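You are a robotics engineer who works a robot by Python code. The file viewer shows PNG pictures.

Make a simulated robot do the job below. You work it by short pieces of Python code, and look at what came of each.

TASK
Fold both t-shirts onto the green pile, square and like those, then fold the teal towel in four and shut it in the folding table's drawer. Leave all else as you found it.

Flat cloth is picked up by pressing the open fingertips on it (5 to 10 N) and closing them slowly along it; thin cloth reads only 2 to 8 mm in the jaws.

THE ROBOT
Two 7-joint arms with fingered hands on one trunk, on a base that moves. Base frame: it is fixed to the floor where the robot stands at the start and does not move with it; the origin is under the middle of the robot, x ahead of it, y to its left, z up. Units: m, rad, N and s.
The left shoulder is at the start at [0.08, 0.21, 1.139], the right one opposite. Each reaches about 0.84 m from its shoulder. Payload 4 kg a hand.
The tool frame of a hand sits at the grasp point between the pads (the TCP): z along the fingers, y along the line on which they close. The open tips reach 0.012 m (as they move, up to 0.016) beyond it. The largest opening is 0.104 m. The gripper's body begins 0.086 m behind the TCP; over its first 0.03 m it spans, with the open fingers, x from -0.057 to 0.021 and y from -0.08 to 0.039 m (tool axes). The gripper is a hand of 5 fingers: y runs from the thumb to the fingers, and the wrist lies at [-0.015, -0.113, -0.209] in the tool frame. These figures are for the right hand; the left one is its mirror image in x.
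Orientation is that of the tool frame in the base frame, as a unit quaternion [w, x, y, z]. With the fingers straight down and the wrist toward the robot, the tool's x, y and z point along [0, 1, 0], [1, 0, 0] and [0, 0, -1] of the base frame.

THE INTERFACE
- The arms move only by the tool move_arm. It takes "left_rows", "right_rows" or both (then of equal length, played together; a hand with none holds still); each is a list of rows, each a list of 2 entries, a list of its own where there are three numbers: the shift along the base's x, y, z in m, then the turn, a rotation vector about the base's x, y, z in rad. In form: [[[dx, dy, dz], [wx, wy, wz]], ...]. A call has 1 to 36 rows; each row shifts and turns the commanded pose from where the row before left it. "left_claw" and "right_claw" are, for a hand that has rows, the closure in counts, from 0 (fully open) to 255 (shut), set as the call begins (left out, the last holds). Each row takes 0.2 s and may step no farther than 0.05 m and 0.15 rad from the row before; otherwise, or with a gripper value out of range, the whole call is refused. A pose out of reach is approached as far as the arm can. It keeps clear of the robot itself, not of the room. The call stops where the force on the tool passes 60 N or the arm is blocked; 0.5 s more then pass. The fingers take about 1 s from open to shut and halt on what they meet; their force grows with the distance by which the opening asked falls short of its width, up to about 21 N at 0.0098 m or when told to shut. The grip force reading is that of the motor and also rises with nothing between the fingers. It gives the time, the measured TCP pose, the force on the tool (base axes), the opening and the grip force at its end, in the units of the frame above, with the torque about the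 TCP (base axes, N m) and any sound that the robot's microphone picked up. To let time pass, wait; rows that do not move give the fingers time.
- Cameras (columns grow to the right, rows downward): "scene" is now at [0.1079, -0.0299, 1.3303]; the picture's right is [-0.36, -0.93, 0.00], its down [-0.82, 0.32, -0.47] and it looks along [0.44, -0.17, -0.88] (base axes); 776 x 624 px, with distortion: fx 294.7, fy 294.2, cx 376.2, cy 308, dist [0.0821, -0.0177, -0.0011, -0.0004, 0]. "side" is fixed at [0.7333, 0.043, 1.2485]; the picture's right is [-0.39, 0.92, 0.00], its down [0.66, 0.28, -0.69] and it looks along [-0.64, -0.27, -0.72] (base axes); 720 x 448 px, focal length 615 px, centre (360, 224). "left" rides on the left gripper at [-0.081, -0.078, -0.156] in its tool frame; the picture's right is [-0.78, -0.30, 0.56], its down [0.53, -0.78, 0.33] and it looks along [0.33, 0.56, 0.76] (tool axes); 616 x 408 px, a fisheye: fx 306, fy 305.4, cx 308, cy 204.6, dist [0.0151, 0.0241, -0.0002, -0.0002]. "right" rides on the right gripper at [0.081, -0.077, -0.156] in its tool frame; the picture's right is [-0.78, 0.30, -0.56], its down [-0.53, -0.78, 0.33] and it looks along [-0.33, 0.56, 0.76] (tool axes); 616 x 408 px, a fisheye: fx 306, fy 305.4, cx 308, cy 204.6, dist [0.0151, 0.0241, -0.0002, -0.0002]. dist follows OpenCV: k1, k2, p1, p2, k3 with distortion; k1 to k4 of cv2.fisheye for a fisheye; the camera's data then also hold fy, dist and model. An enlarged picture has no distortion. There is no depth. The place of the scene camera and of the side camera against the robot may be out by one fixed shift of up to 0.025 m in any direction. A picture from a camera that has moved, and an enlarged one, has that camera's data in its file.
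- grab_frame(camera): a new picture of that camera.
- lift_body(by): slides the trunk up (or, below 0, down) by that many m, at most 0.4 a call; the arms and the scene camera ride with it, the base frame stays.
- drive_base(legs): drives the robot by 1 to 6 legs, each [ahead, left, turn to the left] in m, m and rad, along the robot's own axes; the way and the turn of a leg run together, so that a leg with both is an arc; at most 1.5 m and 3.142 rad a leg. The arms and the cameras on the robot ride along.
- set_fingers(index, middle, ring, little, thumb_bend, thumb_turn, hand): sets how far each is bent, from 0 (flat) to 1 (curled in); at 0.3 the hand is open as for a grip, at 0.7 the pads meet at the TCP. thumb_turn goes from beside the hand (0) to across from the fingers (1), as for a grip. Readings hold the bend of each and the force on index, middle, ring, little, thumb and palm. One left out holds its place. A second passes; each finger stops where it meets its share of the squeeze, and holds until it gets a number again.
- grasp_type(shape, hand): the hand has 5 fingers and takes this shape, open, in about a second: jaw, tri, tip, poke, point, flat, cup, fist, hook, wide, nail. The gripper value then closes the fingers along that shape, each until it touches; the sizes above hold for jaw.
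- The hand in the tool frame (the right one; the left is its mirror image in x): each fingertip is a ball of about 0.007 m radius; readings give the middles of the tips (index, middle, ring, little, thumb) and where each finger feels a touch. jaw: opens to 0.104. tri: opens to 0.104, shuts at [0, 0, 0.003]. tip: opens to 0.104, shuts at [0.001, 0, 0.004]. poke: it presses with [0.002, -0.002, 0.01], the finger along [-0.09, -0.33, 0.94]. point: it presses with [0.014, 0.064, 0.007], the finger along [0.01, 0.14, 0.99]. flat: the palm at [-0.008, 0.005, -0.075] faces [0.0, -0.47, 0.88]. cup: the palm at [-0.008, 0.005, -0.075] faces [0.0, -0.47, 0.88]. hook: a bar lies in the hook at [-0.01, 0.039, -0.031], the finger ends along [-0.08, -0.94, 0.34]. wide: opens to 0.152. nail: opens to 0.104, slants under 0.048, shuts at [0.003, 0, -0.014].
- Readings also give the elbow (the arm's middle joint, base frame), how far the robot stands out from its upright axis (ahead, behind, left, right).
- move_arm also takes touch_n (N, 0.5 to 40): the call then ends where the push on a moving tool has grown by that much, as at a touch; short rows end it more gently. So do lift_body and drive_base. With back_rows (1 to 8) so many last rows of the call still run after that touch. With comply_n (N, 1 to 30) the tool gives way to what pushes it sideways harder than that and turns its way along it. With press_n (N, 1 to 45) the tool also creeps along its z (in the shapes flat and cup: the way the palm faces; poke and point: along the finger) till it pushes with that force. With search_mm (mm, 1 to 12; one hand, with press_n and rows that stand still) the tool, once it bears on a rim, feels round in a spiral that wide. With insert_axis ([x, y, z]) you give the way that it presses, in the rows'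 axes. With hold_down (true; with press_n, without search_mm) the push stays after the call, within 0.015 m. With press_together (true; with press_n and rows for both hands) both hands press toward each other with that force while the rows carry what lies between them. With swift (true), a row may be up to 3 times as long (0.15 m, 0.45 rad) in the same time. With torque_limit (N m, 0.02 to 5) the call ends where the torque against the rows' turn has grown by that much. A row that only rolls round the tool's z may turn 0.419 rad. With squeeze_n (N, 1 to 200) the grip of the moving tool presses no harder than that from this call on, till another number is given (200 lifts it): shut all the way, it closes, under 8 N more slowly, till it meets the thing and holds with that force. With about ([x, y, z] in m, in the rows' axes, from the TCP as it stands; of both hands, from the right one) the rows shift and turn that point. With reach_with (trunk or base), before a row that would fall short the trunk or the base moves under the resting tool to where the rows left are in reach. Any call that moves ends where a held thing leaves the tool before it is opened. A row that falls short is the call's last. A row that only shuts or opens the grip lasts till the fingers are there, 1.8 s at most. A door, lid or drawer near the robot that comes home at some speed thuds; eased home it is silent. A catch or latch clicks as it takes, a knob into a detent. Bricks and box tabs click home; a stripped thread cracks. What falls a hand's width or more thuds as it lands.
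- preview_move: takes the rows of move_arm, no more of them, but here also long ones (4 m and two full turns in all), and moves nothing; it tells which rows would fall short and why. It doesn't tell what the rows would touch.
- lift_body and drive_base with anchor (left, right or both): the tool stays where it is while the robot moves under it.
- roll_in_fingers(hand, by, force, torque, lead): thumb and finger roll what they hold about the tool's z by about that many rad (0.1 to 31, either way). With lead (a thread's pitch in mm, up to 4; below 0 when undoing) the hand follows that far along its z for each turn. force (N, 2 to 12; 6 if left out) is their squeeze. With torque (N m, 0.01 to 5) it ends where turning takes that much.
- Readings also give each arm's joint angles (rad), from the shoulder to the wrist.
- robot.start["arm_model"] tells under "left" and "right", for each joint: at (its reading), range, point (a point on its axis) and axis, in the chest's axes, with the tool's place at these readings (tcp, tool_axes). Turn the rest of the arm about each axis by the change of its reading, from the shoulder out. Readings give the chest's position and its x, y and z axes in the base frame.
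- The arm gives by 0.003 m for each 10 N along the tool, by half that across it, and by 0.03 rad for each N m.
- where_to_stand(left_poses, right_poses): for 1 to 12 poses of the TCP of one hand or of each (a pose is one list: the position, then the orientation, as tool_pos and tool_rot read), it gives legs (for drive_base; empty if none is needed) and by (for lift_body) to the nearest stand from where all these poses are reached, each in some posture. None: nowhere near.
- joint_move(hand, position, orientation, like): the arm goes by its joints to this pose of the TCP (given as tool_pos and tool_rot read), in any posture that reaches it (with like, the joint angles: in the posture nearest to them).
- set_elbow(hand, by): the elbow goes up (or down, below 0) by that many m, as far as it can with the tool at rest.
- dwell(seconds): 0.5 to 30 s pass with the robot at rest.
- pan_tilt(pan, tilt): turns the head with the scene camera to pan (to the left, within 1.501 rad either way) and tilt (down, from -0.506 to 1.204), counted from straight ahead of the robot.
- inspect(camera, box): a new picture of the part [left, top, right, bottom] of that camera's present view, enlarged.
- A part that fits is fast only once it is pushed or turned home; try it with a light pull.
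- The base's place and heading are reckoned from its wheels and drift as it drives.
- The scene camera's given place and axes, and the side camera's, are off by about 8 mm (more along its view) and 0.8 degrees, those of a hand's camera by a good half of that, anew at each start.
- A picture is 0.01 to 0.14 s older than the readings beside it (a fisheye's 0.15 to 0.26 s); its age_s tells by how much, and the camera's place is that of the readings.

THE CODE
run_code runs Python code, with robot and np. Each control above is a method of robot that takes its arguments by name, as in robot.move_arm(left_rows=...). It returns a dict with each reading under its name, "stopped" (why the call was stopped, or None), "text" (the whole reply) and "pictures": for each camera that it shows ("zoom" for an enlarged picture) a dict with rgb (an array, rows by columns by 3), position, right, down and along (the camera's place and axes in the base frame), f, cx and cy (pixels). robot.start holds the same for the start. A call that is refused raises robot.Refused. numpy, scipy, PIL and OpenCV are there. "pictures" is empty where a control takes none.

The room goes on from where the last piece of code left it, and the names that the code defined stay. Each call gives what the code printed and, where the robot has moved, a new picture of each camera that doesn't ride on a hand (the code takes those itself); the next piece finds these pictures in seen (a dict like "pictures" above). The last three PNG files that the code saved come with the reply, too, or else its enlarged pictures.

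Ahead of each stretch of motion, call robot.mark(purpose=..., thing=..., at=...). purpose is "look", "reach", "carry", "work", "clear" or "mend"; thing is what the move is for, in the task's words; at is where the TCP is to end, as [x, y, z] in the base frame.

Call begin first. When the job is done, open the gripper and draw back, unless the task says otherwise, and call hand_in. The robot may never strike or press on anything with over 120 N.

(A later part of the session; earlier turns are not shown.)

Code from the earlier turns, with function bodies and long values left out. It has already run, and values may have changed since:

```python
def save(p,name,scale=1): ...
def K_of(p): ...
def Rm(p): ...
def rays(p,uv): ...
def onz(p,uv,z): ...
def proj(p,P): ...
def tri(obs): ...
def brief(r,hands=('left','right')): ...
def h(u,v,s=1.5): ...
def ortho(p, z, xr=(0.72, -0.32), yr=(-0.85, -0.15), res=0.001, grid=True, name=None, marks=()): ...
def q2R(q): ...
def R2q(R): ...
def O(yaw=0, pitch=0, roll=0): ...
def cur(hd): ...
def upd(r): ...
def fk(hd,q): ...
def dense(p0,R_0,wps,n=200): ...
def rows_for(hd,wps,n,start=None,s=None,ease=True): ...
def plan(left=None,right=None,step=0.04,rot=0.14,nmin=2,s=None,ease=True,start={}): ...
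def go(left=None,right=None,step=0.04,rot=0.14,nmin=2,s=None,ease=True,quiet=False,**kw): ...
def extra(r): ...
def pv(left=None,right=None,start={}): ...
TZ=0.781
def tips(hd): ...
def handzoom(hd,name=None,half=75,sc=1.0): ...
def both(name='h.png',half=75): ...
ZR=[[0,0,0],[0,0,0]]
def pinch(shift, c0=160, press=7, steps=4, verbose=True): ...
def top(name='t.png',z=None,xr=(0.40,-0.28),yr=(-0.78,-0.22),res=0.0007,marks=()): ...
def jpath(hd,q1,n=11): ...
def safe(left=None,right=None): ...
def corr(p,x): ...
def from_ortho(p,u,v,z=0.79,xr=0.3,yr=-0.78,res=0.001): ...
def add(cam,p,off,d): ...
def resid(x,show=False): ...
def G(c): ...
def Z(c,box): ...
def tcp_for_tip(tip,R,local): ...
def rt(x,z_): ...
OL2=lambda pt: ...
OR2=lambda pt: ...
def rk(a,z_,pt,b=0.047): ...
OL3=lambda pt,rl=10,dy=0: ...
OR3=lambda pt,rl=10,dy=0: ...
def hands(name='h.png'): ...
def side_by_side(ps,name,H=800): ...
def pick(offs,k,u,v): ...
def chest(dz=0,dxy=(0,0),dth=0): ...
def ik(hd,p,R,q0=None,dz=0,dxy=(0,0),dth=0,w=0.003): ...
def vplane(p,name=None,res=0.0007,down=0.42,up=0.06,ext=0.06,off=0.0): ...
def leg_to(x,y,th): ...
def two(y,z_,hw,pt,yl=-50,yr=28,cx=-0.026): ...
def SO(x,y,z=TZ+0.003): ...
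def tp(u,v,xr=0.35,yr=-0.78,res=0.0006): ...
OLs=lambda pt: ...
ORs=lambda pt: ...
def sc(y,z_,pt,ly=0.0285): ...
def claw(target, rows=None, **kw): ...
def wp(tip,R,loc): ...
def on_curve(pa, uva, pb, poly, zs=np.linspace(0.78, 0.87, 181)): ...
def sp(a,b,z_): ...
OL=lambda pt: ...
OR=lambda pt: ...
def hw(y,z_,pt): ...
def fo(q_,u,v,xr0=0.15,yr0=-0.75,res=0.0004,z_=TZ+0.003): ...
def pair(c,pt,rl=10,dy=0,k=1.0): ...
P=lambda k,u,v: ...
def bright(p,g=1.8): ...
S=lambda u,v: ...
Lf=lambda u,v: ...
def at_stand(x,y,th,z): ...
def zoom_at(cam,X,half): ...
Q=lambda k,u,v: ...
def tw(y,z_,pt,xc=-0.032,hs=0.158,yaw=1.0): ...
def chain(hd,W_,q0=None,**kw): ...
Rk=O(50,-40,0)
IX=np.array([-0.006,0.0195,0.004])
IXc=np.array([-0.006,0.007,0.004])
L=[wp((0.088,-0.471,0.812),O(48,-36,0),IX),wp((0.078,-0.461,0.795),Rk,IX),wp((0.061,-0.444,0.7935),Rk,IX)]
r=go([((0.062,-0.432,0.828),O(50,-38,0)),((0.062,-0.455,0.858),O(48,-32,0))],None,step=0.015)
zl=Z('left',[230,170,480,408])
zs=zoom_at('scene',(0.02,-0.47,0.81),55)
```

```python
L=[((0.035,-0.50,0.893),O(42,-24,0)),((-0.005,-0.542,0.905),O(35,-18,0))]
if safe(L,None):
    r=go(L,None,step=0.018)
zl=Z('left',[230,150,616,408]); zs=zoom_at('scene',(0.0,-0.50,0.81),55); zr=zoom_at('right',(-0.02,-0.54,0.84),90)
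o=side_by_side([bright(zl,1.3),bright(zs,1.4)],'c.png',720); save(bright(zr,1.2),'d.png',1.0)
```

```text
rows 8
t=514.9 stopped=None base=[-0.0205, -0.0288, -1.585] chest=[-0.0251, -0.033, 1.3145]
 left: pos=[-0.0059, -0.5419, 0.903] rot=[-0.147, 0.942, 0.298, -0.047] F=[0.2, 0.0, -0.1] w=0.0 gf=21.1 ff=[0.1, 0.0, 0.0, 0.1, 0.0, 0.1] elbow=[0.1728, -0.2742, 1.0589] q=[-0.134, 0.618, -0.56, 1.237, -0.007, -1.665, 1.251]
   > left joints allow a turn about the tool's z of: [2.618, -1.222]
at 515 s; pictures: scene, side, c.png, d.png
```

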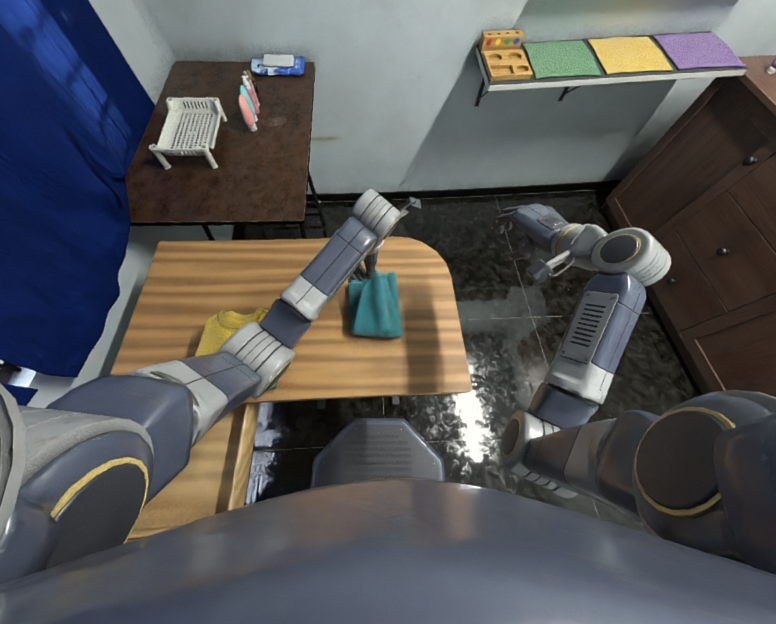

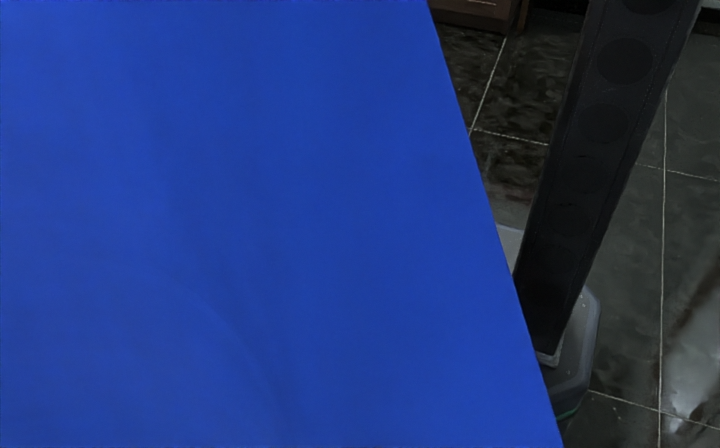

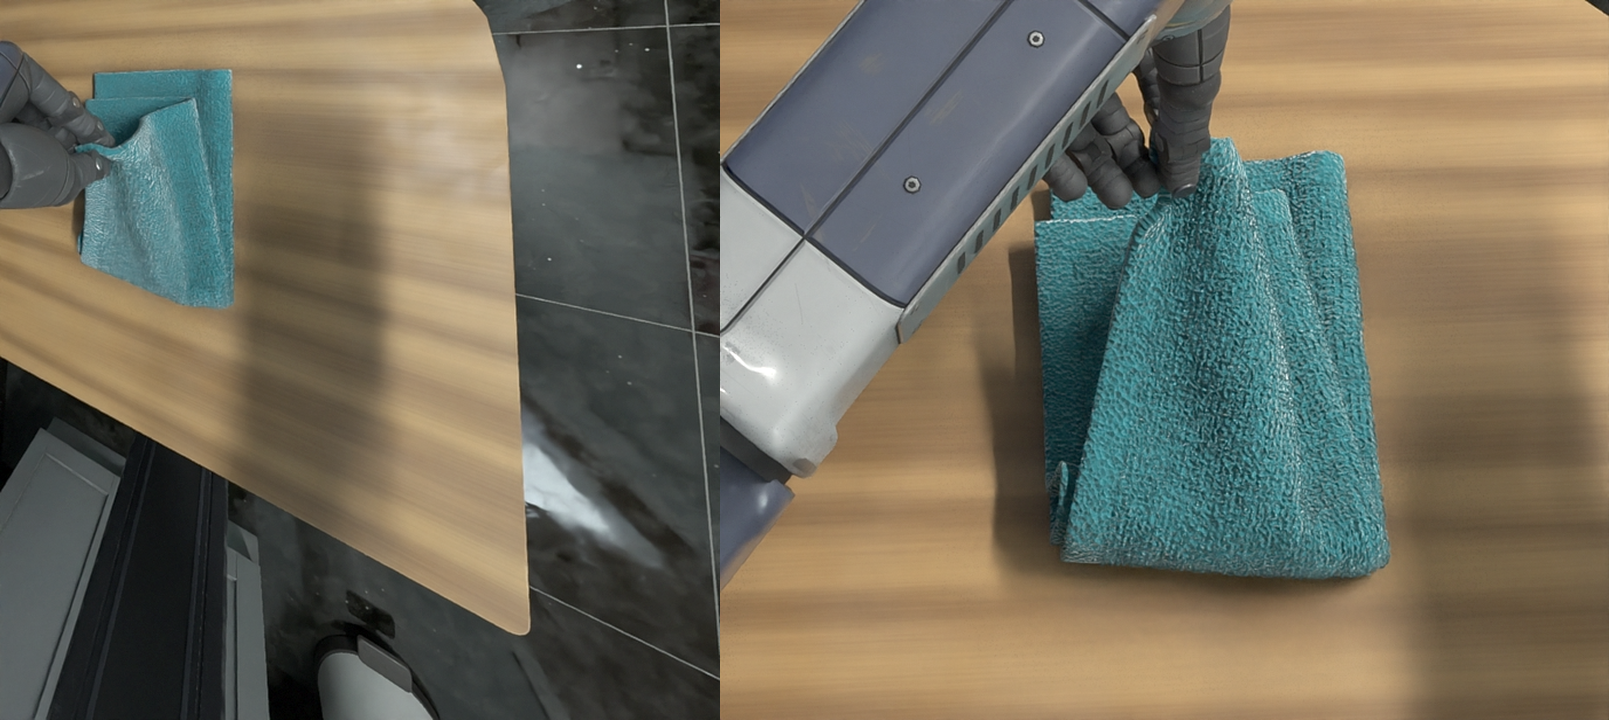

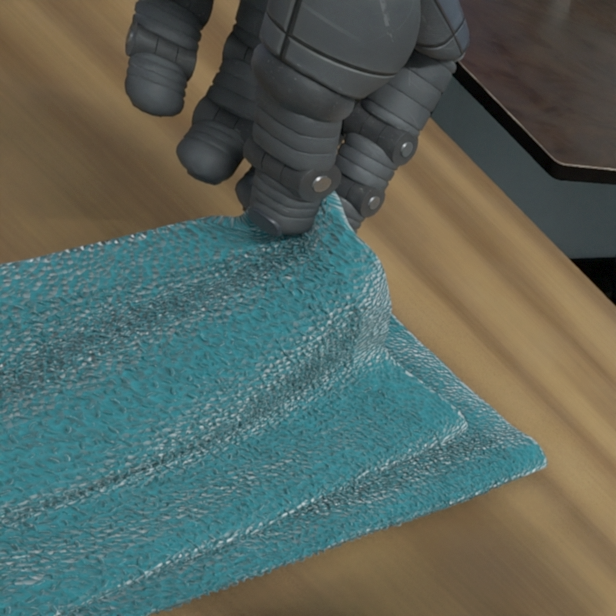

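```python
L=[((-0.018,-0.562,0.882),O(30,-18,0)),((-0.005,-0.58,0.85),O(32,-20,0))]
if safe(L,None):
    r=go(L,None,step=0.014)
zl=Z('left',[230,110,460,340]); zs=zoom_at('scene',(0.0,-0.52,0.81),55); zr=zoom_at('right',(-0.02,-0.56,0.82),70)
o=side_by_side([bright(zl,1.3),bright(zs,1.4)],'c.png',780); save(bright(zr,1.2),'d.png',1.0)
```

```text
rows 6
t=516.5 stopped=None base=[-0.0205, -0.0288, -1.585] chest=[-0.0251, -0.0332, 1.3145]
 left: pos=[-0.0046, -0.5792, 0.8491] rot=[-0.167, 0.946, 0.273, -0.047] F=[0.0, -0.7, 0.2] w=0.0 gf=21.2 ff=[0.1, 0.0, 0.0, 0.1, 0.0, 0.0] elbow=[0.1613, -0.2937, 1.0748] q=[-0.166, 0.703, -0.531, 0.913, 0.058, -1.428, 1.176]
   > left joints allow a turn about the tool's z of: [1.92, -0.698]
at 517 s; pictures: scene, side, c.png, d.png
```

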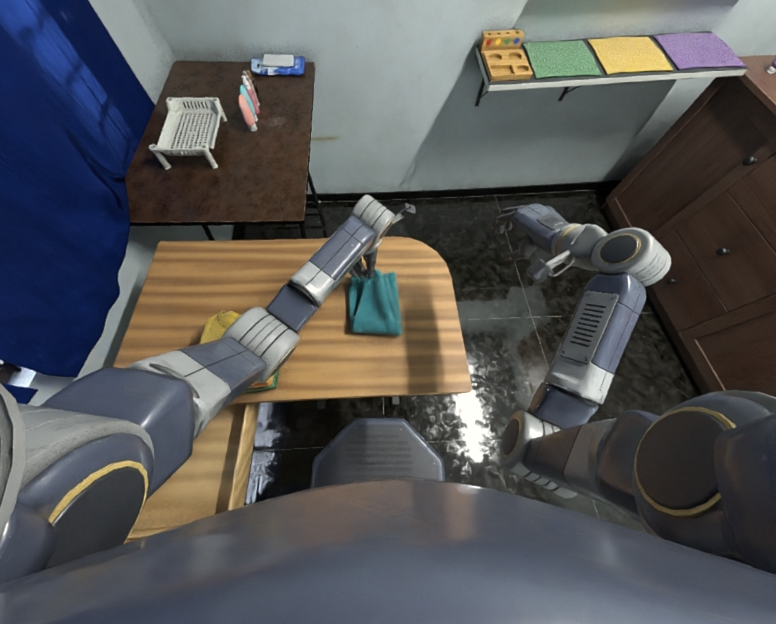

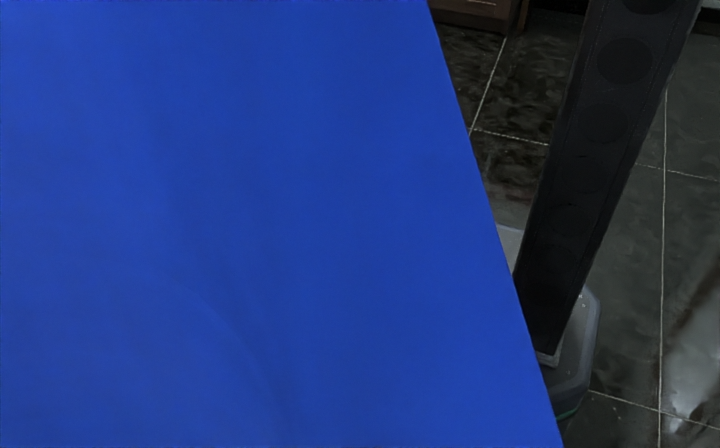

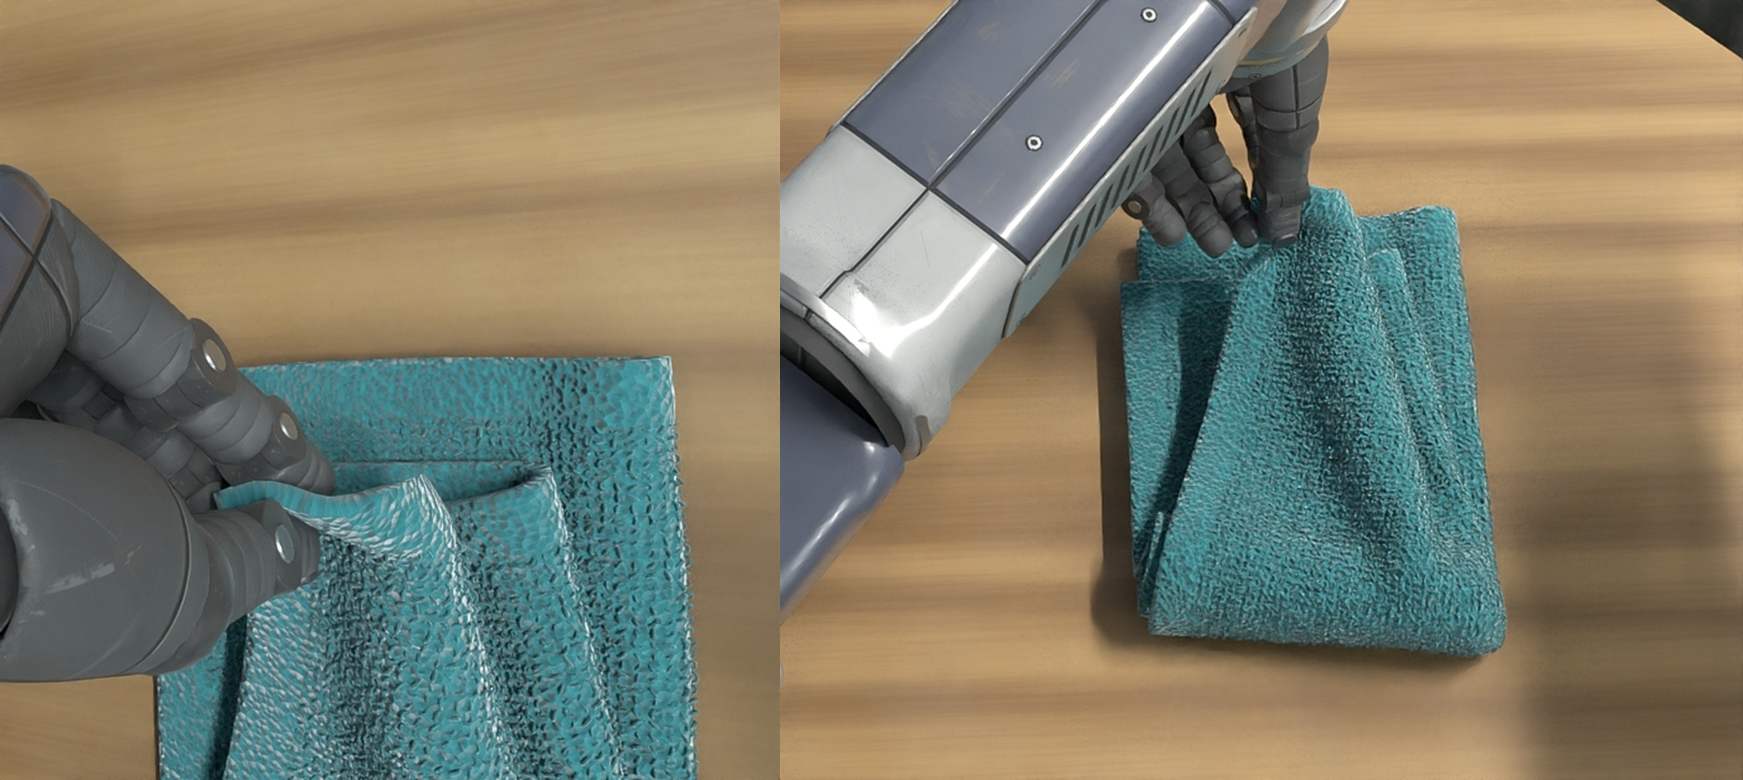

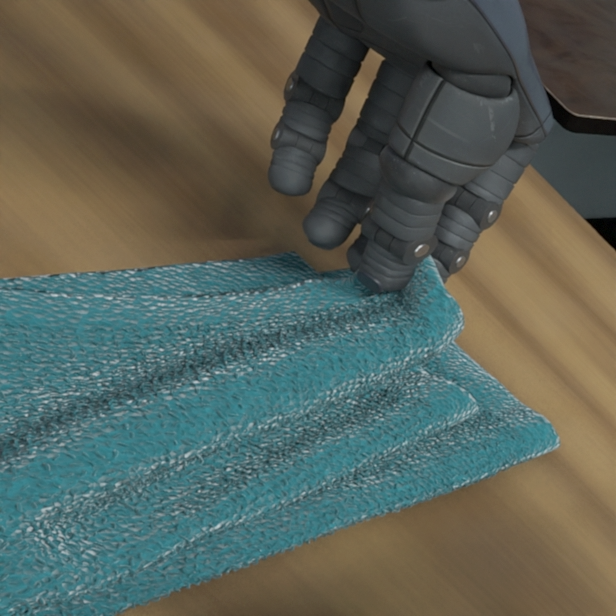

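```python
L=[((0.028,-0.588,0.832),O(36,-24,0)),((0.05,-0.591,0.817),O(40,-28,0))]
if safe(L,None):
    r=go(L,None,step=0.014)
zl=Z('left',[230,130,500,408]); zs=zoom_at('scene',(0.0,-0.52,0.81),55); zr=zoom_at('right',(0.0,-0.56,0.82),70)
o=side_by_side([bright(zl,1.3),bright(zs,1.4)],'c.png',780); save(bright(zr,1.2),'d.png',1.0)
```

```text
rows 6
t=518.2 stopped=None base=[-0.0205, -0.0288, -1.585] chest=[-0.0249, -0.0333, 1.3145]
 left: pos=[0.0505, -0.5917, 0.8182] rot=[-0.227, 0.911, 0.333, -0.084] F=[0.0, -0.3, 0.3] w=0.0 gf=20.9 ff=[0.1, 0.0, 0.0, 0.1, 0.1, 0.0] elbow=[0.1761, -0.3007, 1.0798] q=[-0.072, 0.735, -0.436, 0.738, 0.15, -1.354, 1.1]
   > left joints allow a turn about the tool's z of: [1.571, -0.524]
at 518 s; pictures: scene, side, c.png, d.png
```

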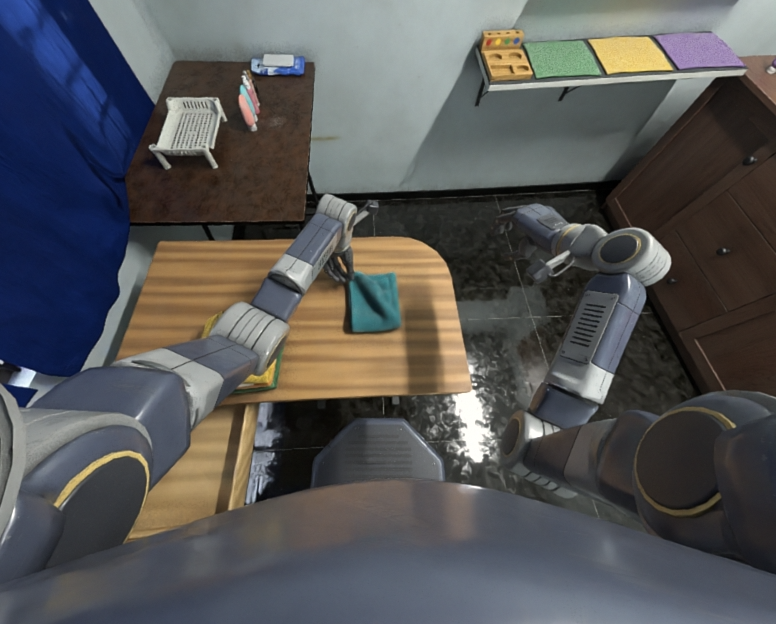

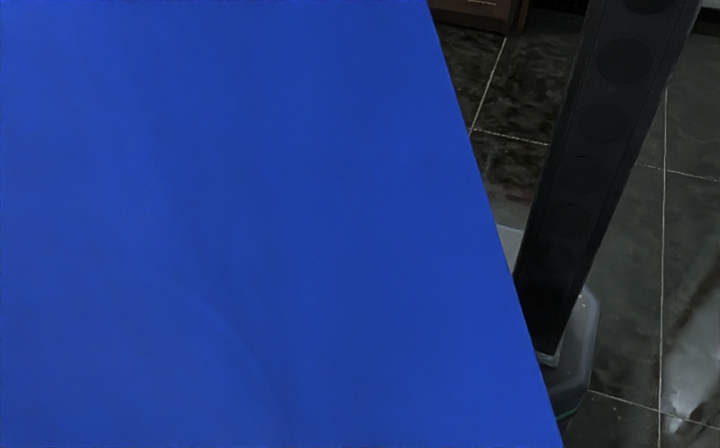

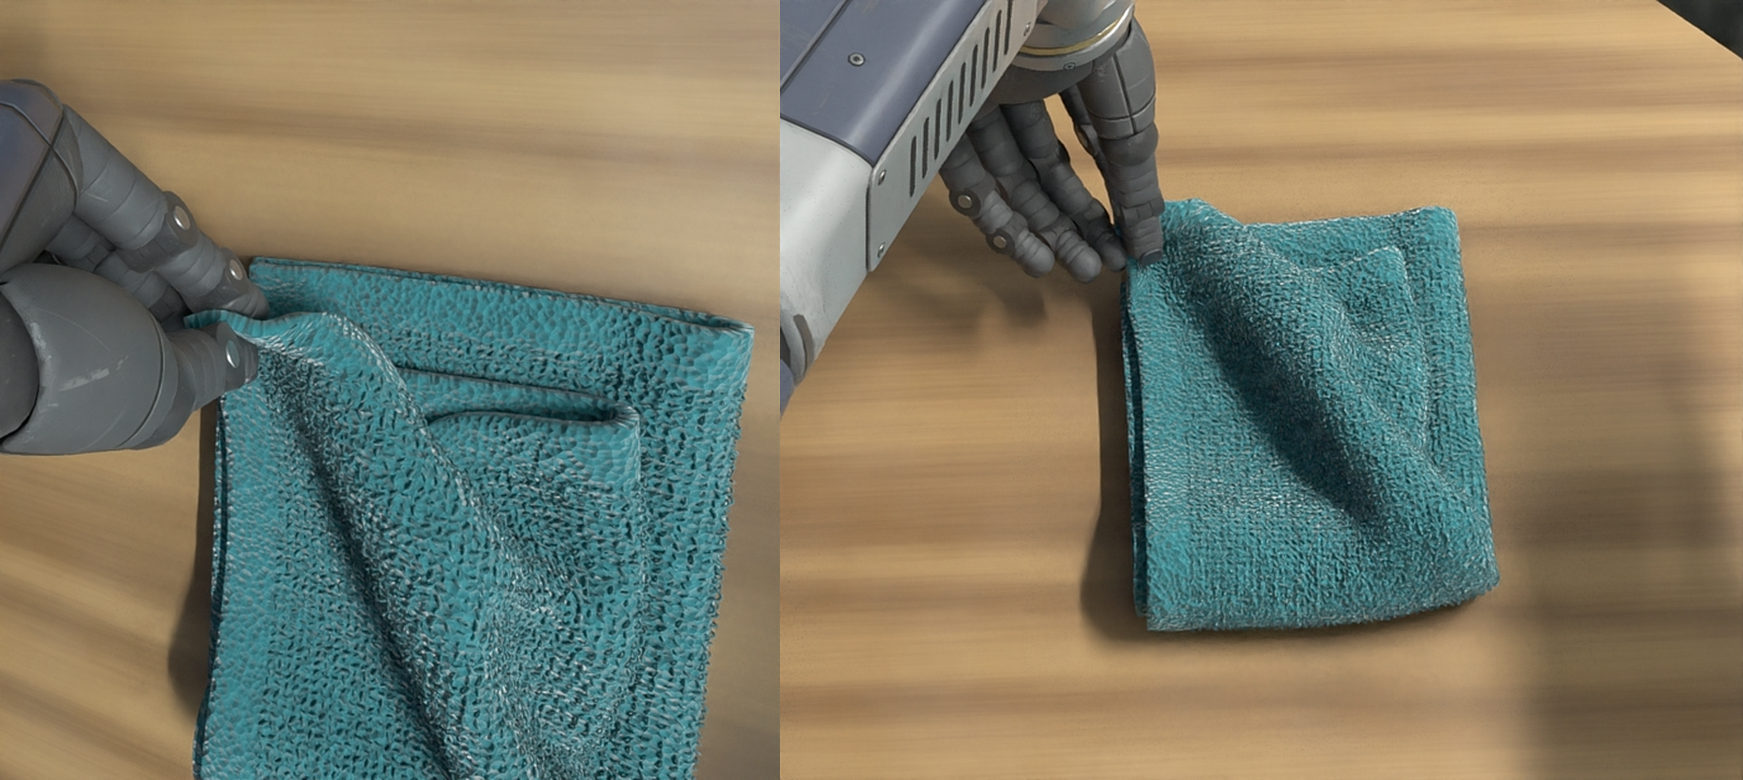

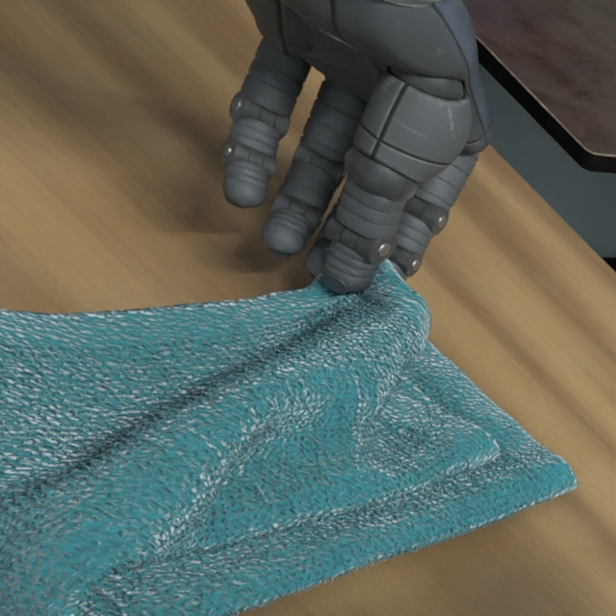

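```python
robot.mark(purpose='clear',thing='teal towel',at=[0.065,-0.604,0.825])
r=claw({'left':170},rows={'left':[ZR,[[0.004,-0.003,0.001],[0,0,0]],[[0.006,-0.005,0.002],[0,0,0]],[[0.007,-0.006,0.005],[0,0,0]]]}); brief(r,['left'])
L=[((0.075,-0.605,0.86),O(36,-20,0)),((0.04,-0.53,0.89),O(18,-4,0)),((-0.012,-0.445,0.865),O(0,8,0))]
robot.mark(purpose='reach',thing='teal towel',at=[-0.012,-0.445,0.865])
if r['left_width']>0.025 and safe(L,None):
    r=go(L,None,step=0.03,s=[0,.2,.58,1],left_claw=140)
    q=top('t.png',xr=(0.2,-0.20),yr=(-0.68,-0.30),res=0.0005,z=TZ+0.012)
    zl=Z('left',[200,60,520,380]); save(bright(zl,1.2),'a.png',1.3)
```

```text
t=520.5 stopped=None base=[-0.0205, -0.0288, -1.585] chest=[-0.0249, -0.0334, 1.3145]
 left: pos=[0.068, -0.6067, 0.8274] rot=[-0.227, 0.911, 0.333, -0.084] F=[0.5, 0.5, -0.8] w=0.0356 gf=0.1 ff=[0.0, 0.0, 0.0, 0.0, 0.1, 0.0] elbow=[0.1815, -0.309, 1.087] q=[-0.045, 0.775, -0.424, 0.7, 0.159, -1.351, 1.052]
rows 13
t=523.6 stopped=None base=[-0.0205, -0.0288, -1.585] chest=[-0.0248, -0.0322, 1.3154]
 left: pos=[-0.0115, -0.4439, 0.8636] rot=[0.07, 0.998, -0.003, -0.001] F=[-0.2, 0.3, 0.5] w=0.0457 gf=0.0 ff=[0.1, 0.0, 0.1, 0.0, 0.0, 0.0] elbow=[0.1949, -0.0705, 1.0186] q=[0.115, -0.091, -0.81, 1.696, -0.616, -1.049, 0.831]
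   > left joints allow a turn about the tool's z of: [4.189, -1.396]
at 524 s; pictures: scene, side, t.png, a.png
```

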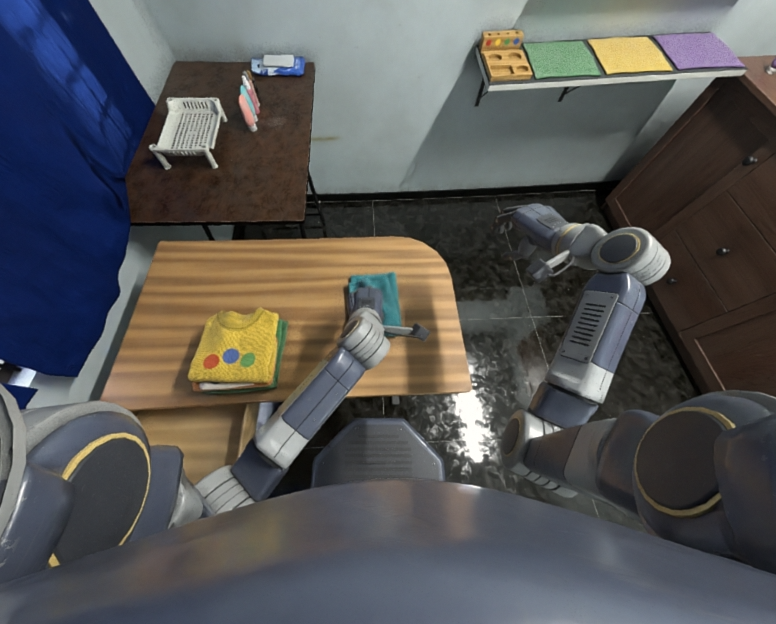

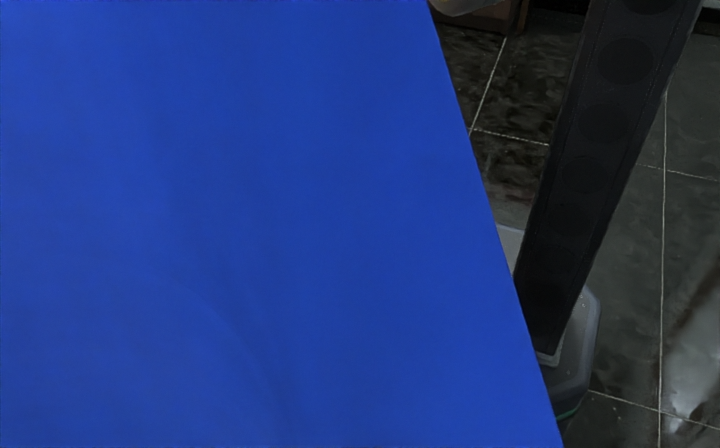

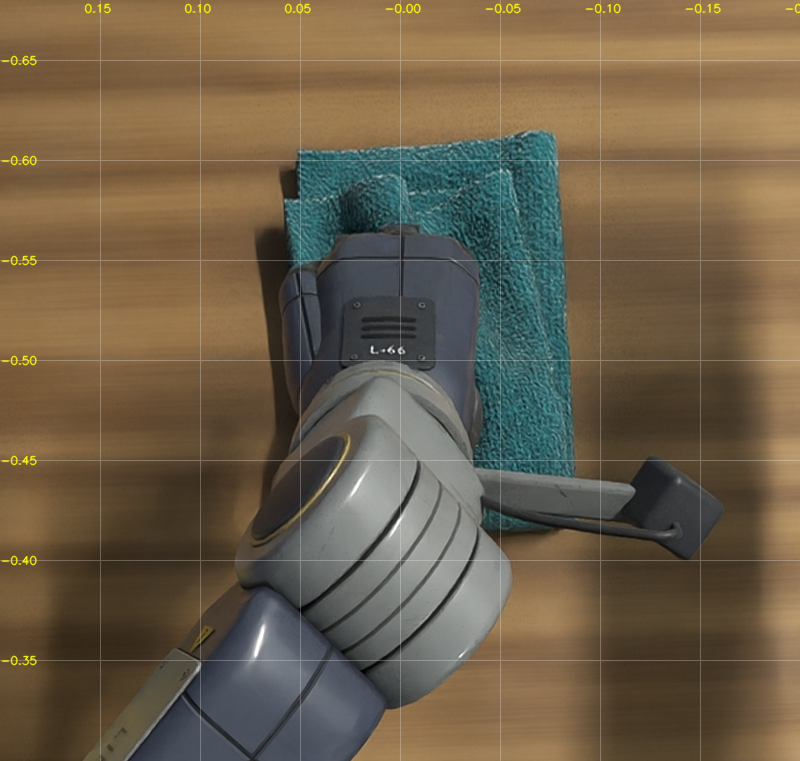

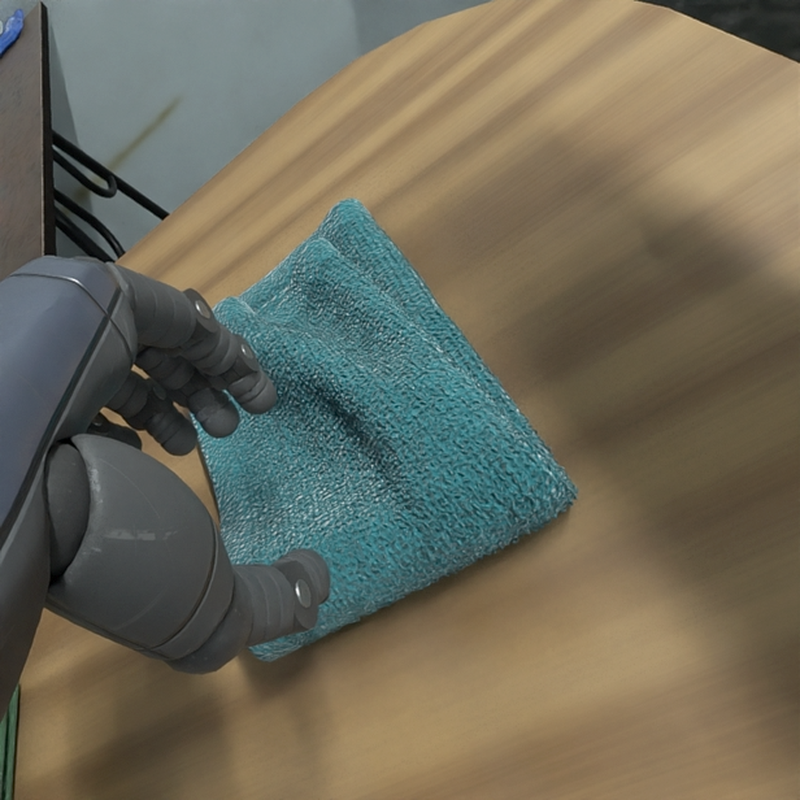

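```python
ortho(zl,TZ+0.008,(0.08,-0.12),(-0.52,-0.38),0.00025,name='c.png',marks=list(tips('left')))
L=[((-0.02,-0.432,0.815),O(-1,9,0)),((-0.02,-0.432,0.798),O(-1,10,0)),((-0.02,-0.447,0.797),O(-1,20,0)),((-0.02,-0.46,0.86),O(-1,18,0)),((-0.02,-0.51,0.94),O(-1,15,0)),((0.0,-0.53,1.01),O(0,12,0)),((0.13,-0.55,1.11),O(0,10,0))]
print(safe(L,None)); chain('left',L); print(tips('left').round(4))
```

```text
True
left [-0.02  -0.432  0.815] [ 0.11 -0.13 -0.81  1.54 -0.73 -0.89  0.97] 0.0 [ 0.19 -0.06  1.02] [-0.   -0.29  1.  ]
left [-0.02  -0.432  0.798] [ 0.11 -0.13 -0.81  1.48 -0.79 -0.83  1.04] 0.0 [ 0.19 -0.06  1.02] [-0.   -0.28  0.98]
left [-0.02  -0.447  0.797] [ 0.08 -0.16 -0.79  1.39 -1.13 -0.71  1.34] 0.0001 [ 0.19 -0.05  1.02] [-0.   -0.27  0.95]
left [-0.02 -0.46  0.86] [ 0.08 -0.12 -0.79  1.61 -0.87 -0.86  1.03] 0.0001 [ 0.2  -0.06  1.02] [-0.   -0.29  1.02]
left [-0.02 -0.51  0.94] [ 0.03  0.15 -0.77  1.72 -0.52 -1.16  0.81] 0.0001 [ 0.2  -0.14  1.02] [-0.   -0.35  1.11]
left [ 0.   -0.53  1.01] [ 0.02  0.35 -0.7   1.82 -0.32 -1.43  0.68] 0.0 [ 0.2  -0.2   1.03] [ 0.02 -0.38  1.19]
left [ 0.13 -0.55  1.11] [ 0.29  0.56 -0.49  1.99  0.06 -1.69  0.3 ] 0.0001 [ 0.23 -0.25  1.05] [ 0.14 -0.4   1.3 ]
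[[-1.760e-02 -4.739e-01  8.643e-01]
 [-7.000e-04 -4.739e-01  8.631e-01]
 [ 1.530e-02 -4.742e-01  8.681e-01]
 [ 3.070e-02 -4.747e-01  8.807e-01]
 [-1.160e-02 -4.135e-01  8.565e-01]]
at 524 s; pictures: scene, side, c.png
```

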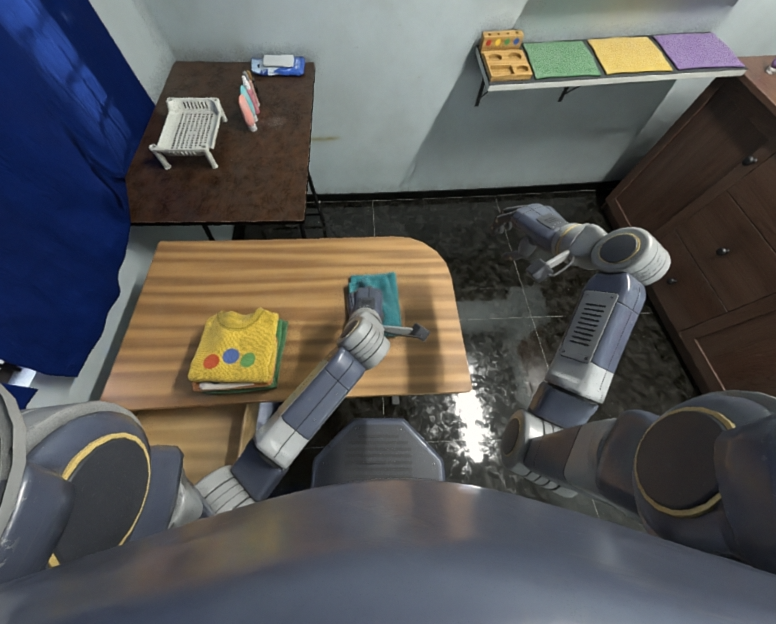

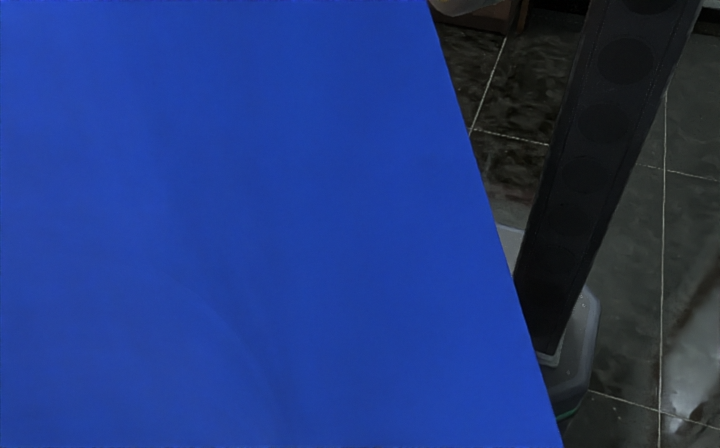

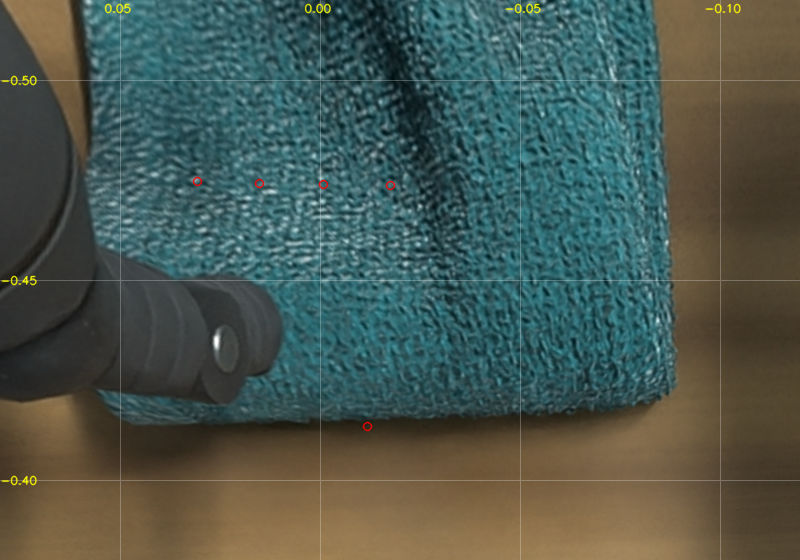

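```python
robot.mark(purpose='reach',thing='teal towel',at=[-0.018,-0.429,0.799])
r=go([((-0.017,-0.429,0.842),O(-1,9,0)),((-0.018,-0.429,0.815),O(-1,10,0))],None,step=0.02,quiet=True)
r=upd(robot.move_arm(left_rows=[[[0,0,-0.004],[0,0,0]]]*6,touch_n=2.5)); brief(r,['left']); extra(r)
print(tips('left').round(4)); zl=handzoom('left',half=110); save(bright(zl,1.3),'b.png',1.3)
```

```text
> left joints allow a turn about the tool's z of: [4.014, -2.094]
t=526.5 stopped=stopped in row 6 (left hand): the force on the tool changed by as much as was asked; the commanded pose now lies on the row's line, as far along as the tool got base=[-0.0204, -0.0288, -1.585] chest=[-0.0249, -0.032, 1.3153]
 left: pos=[-0.0192, -0.4284, 0.7996] rot=[0.087, 0.996, -0.006, 0.001] F=[-0.1, 1.3, 2.7] w=0.047 gf=0.1 ff=[0.0, 0.0, 0.1, 0.0, 0.0, 0.0] elbow=[0.192, -0.0559, 1.0206] q=[0.101, -0.148, -0.794, 1.492, -0.803, -0.834, 1.035]
   > left joints allow a turn about the tool's z of: [4.014, -2.094]
   > stopped in row 6 (left hand): the force on the tool changed by as much as was asked; the commanded pose now lies on the row's line, as far along as the tool got
[[-0.0255 -0.4583  0.8013]
 [-0.0086 -0.4585  0.8001]
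 [ 0.0074 -0.4587  0.8053]
 [ 0.0228 -0.4588  0.8179]
 [-0.0191 -0.3983  0.7915]]
at 527 s; pictures: scene, side, b.png
```

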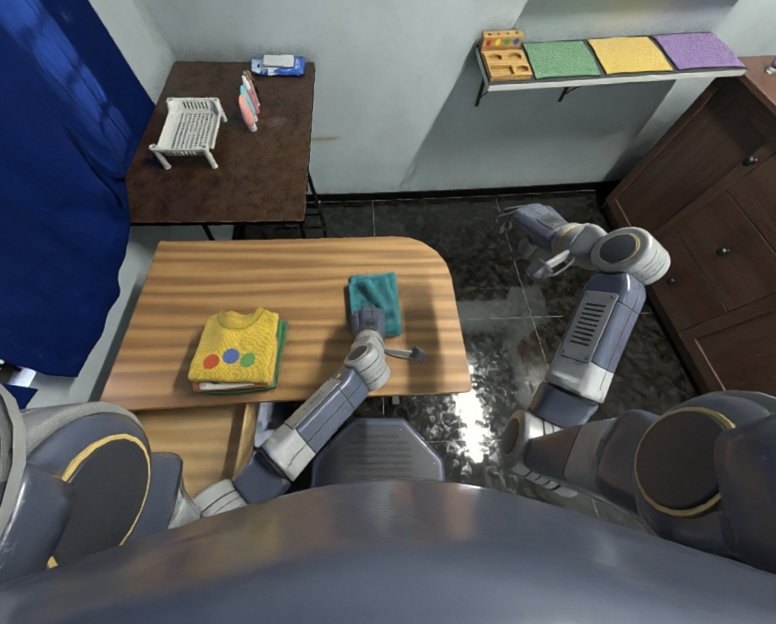

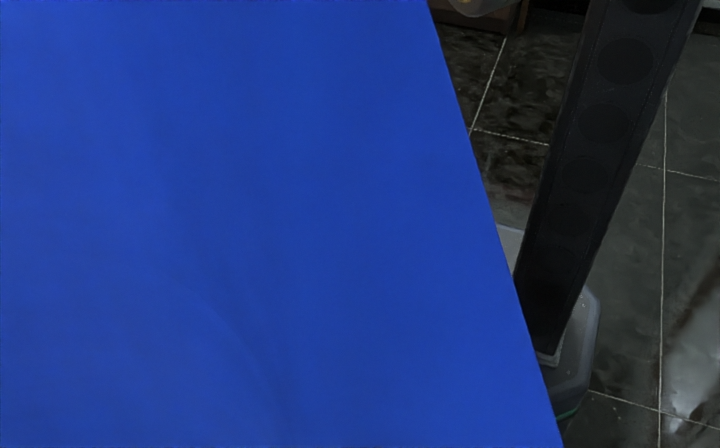

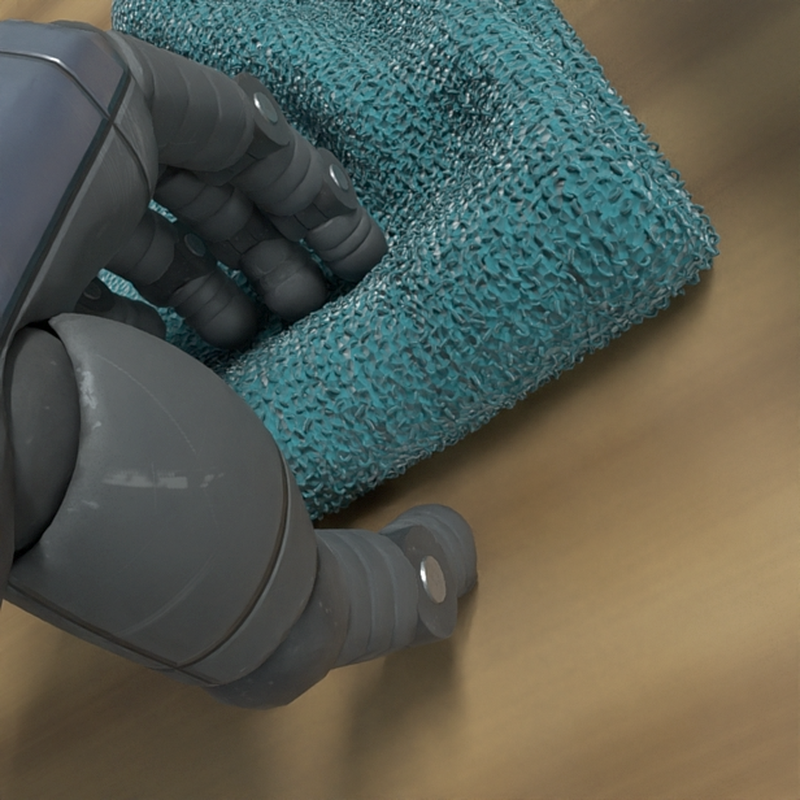

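```python
robot.mark(purpose='reach',thing='teal towel',at=[-0.019,-0.445,0.796])
r=upd(robot.move_arm(left_rows=[ZR]*2,press_n=6)); pt=10
for c,pn in ((178,14.5),(215,19),(255,22)):
    w=(O(-1,pn,0)*O(-1,pt,0).inv()).as_rotvec(); pt=pn
    r=upd(robot.move_arm(left_rows=[[[0,-0.0036,-0.0004],(w*0.6).tolist()],[[0,-0.0016,-0.0002],(w*0.4).tolist()]],left_claw=c,press_n=6))
    print(c,r['stopped'],r['left_tool_pos'],r['left_force'],r['left_width'],r['left_grasp_force'],tips('left')[[0,4]].round(4).tolist())
    if r['stopped']: break
if r['left_grasp_force']<5: r=claw({'left':255})
brief(r,['left']); zl=handzoom('left',half=110); zs=zoom_at('scene',(0.0,-0.50,0.81),55)
o=side_by_side([bright(zl,1.3),bright(zs,1.4)],'c.png',780)
```

```text
178 None [-0.019, -0.4342, 0.7966] [-0.4, -0.6, 3.2] 0.0318 11.1 [[-0.0254, -0.4547, 0.7989], [-0.0201, -0.4201, 0.7918]]
215 None [-0.0188, -0.4393, 0.7964] [0.5, 1.1, 8.0] 0.017 10.0 [[-0.0255, -0.453, 0.7977], [-0.0205, -0.4323, 0.7933]]
255 None [-0.0183, -0.4435, 0.7993] [0.3, 1.5, 7.3] 0.0118 21.6 [[-0.0246, -0.4577, 0.8], [-0.0202, -0.4366, 0.7962]]
t=530.3 stopped=None base=[-0.0204, -0.0287, -1.585] chest=[-0.0247, -0.0304, 1.3149]
 left: pos=[-0.0183, -0.4435, 0.7993] rot=[0.191, 0.981, -0.009, 0.001] F=[0.3, 1.5, 7.3] w=0.0118 gf=21.6 ff=[0.1, 0.1, 0.1, 0.0, 0.1, 0.0] elbow=[0.1932, -0.046, 1.0229] q=[0.082, -0.183, -0.78, 1.386, -1.234, -0.702, 1.408]
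at 530 s; pictures: scene, side, c.png
```

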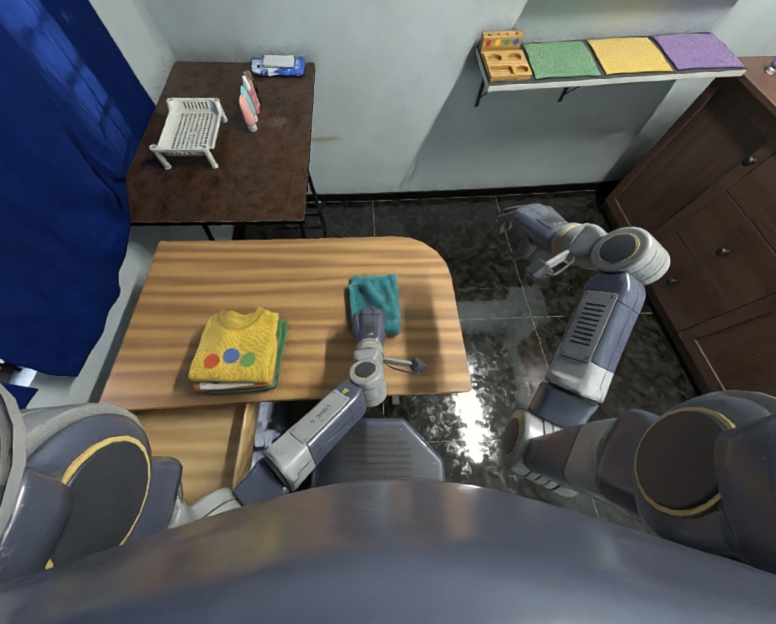

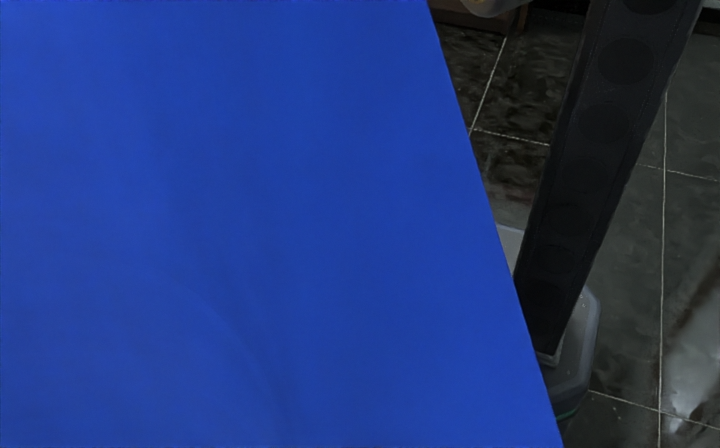

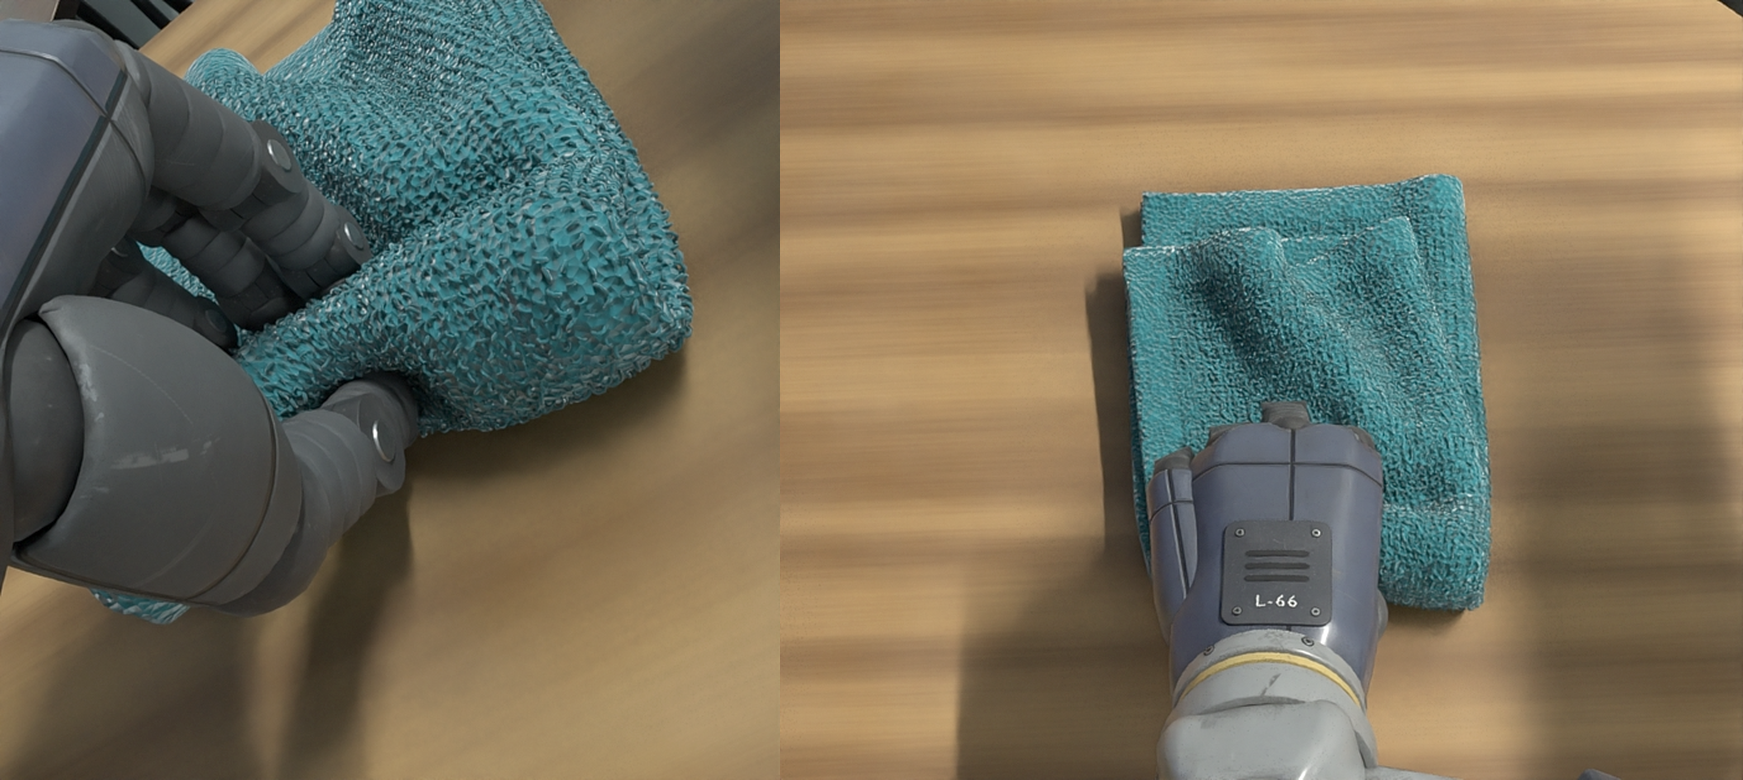

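```python
L=[((-0.018,-0.448,0.83),O(-1,21,0)),((-0.017,-0.47,0.885),O(-1,18,0)),((-0.014,-0.505,0.945),O(-1,15,0)),((0.0,-0.53,1.01),O(0,12,0))]
robot.mark(purpose='carry',thing='teal towel',at=[0.13,-0.55,1.12])
if safe(L,None):
    r=go(L,None,step=0.022)
zl=Z('left',[220,170,500,408]); zs=zoom_at('scene',(0.0,-0.53,0.92),60); zr=zoom_at('right',(0.0,-0.54,0.93),110)
o=side_by_side([bright(zl,1.3),bright(zs,1.4)],'c.png',780); save(bright(zr,1.2),'d.png',1.0)
```

```text
rows 14
t=533.5 stopped=None base=[-0.0205, -0.0288, -1.585] chest=[-0.0249, -0.033, 1.3149]
 left: pos=[-0.001, -0.5317, 1.0069] rot=[0.102, 0.995, 0.0, 0.002] F=[0.1, 0.2, 0.0] w=0.0077 gf=20.5 ff=[0.1, 0.0, 0.0, 0.1, 0.0, 0.1] elbow=[0.2005, -0.2037, 1.0288] q=[0.038, 0.354, -0.73, 1.817, -0.314, -1.428, 0.691]
   > left joints allow a turn about the tool's z of: [4.014, -2.967]
at 535 s; pictures: scene, side, c.png, d.png
```

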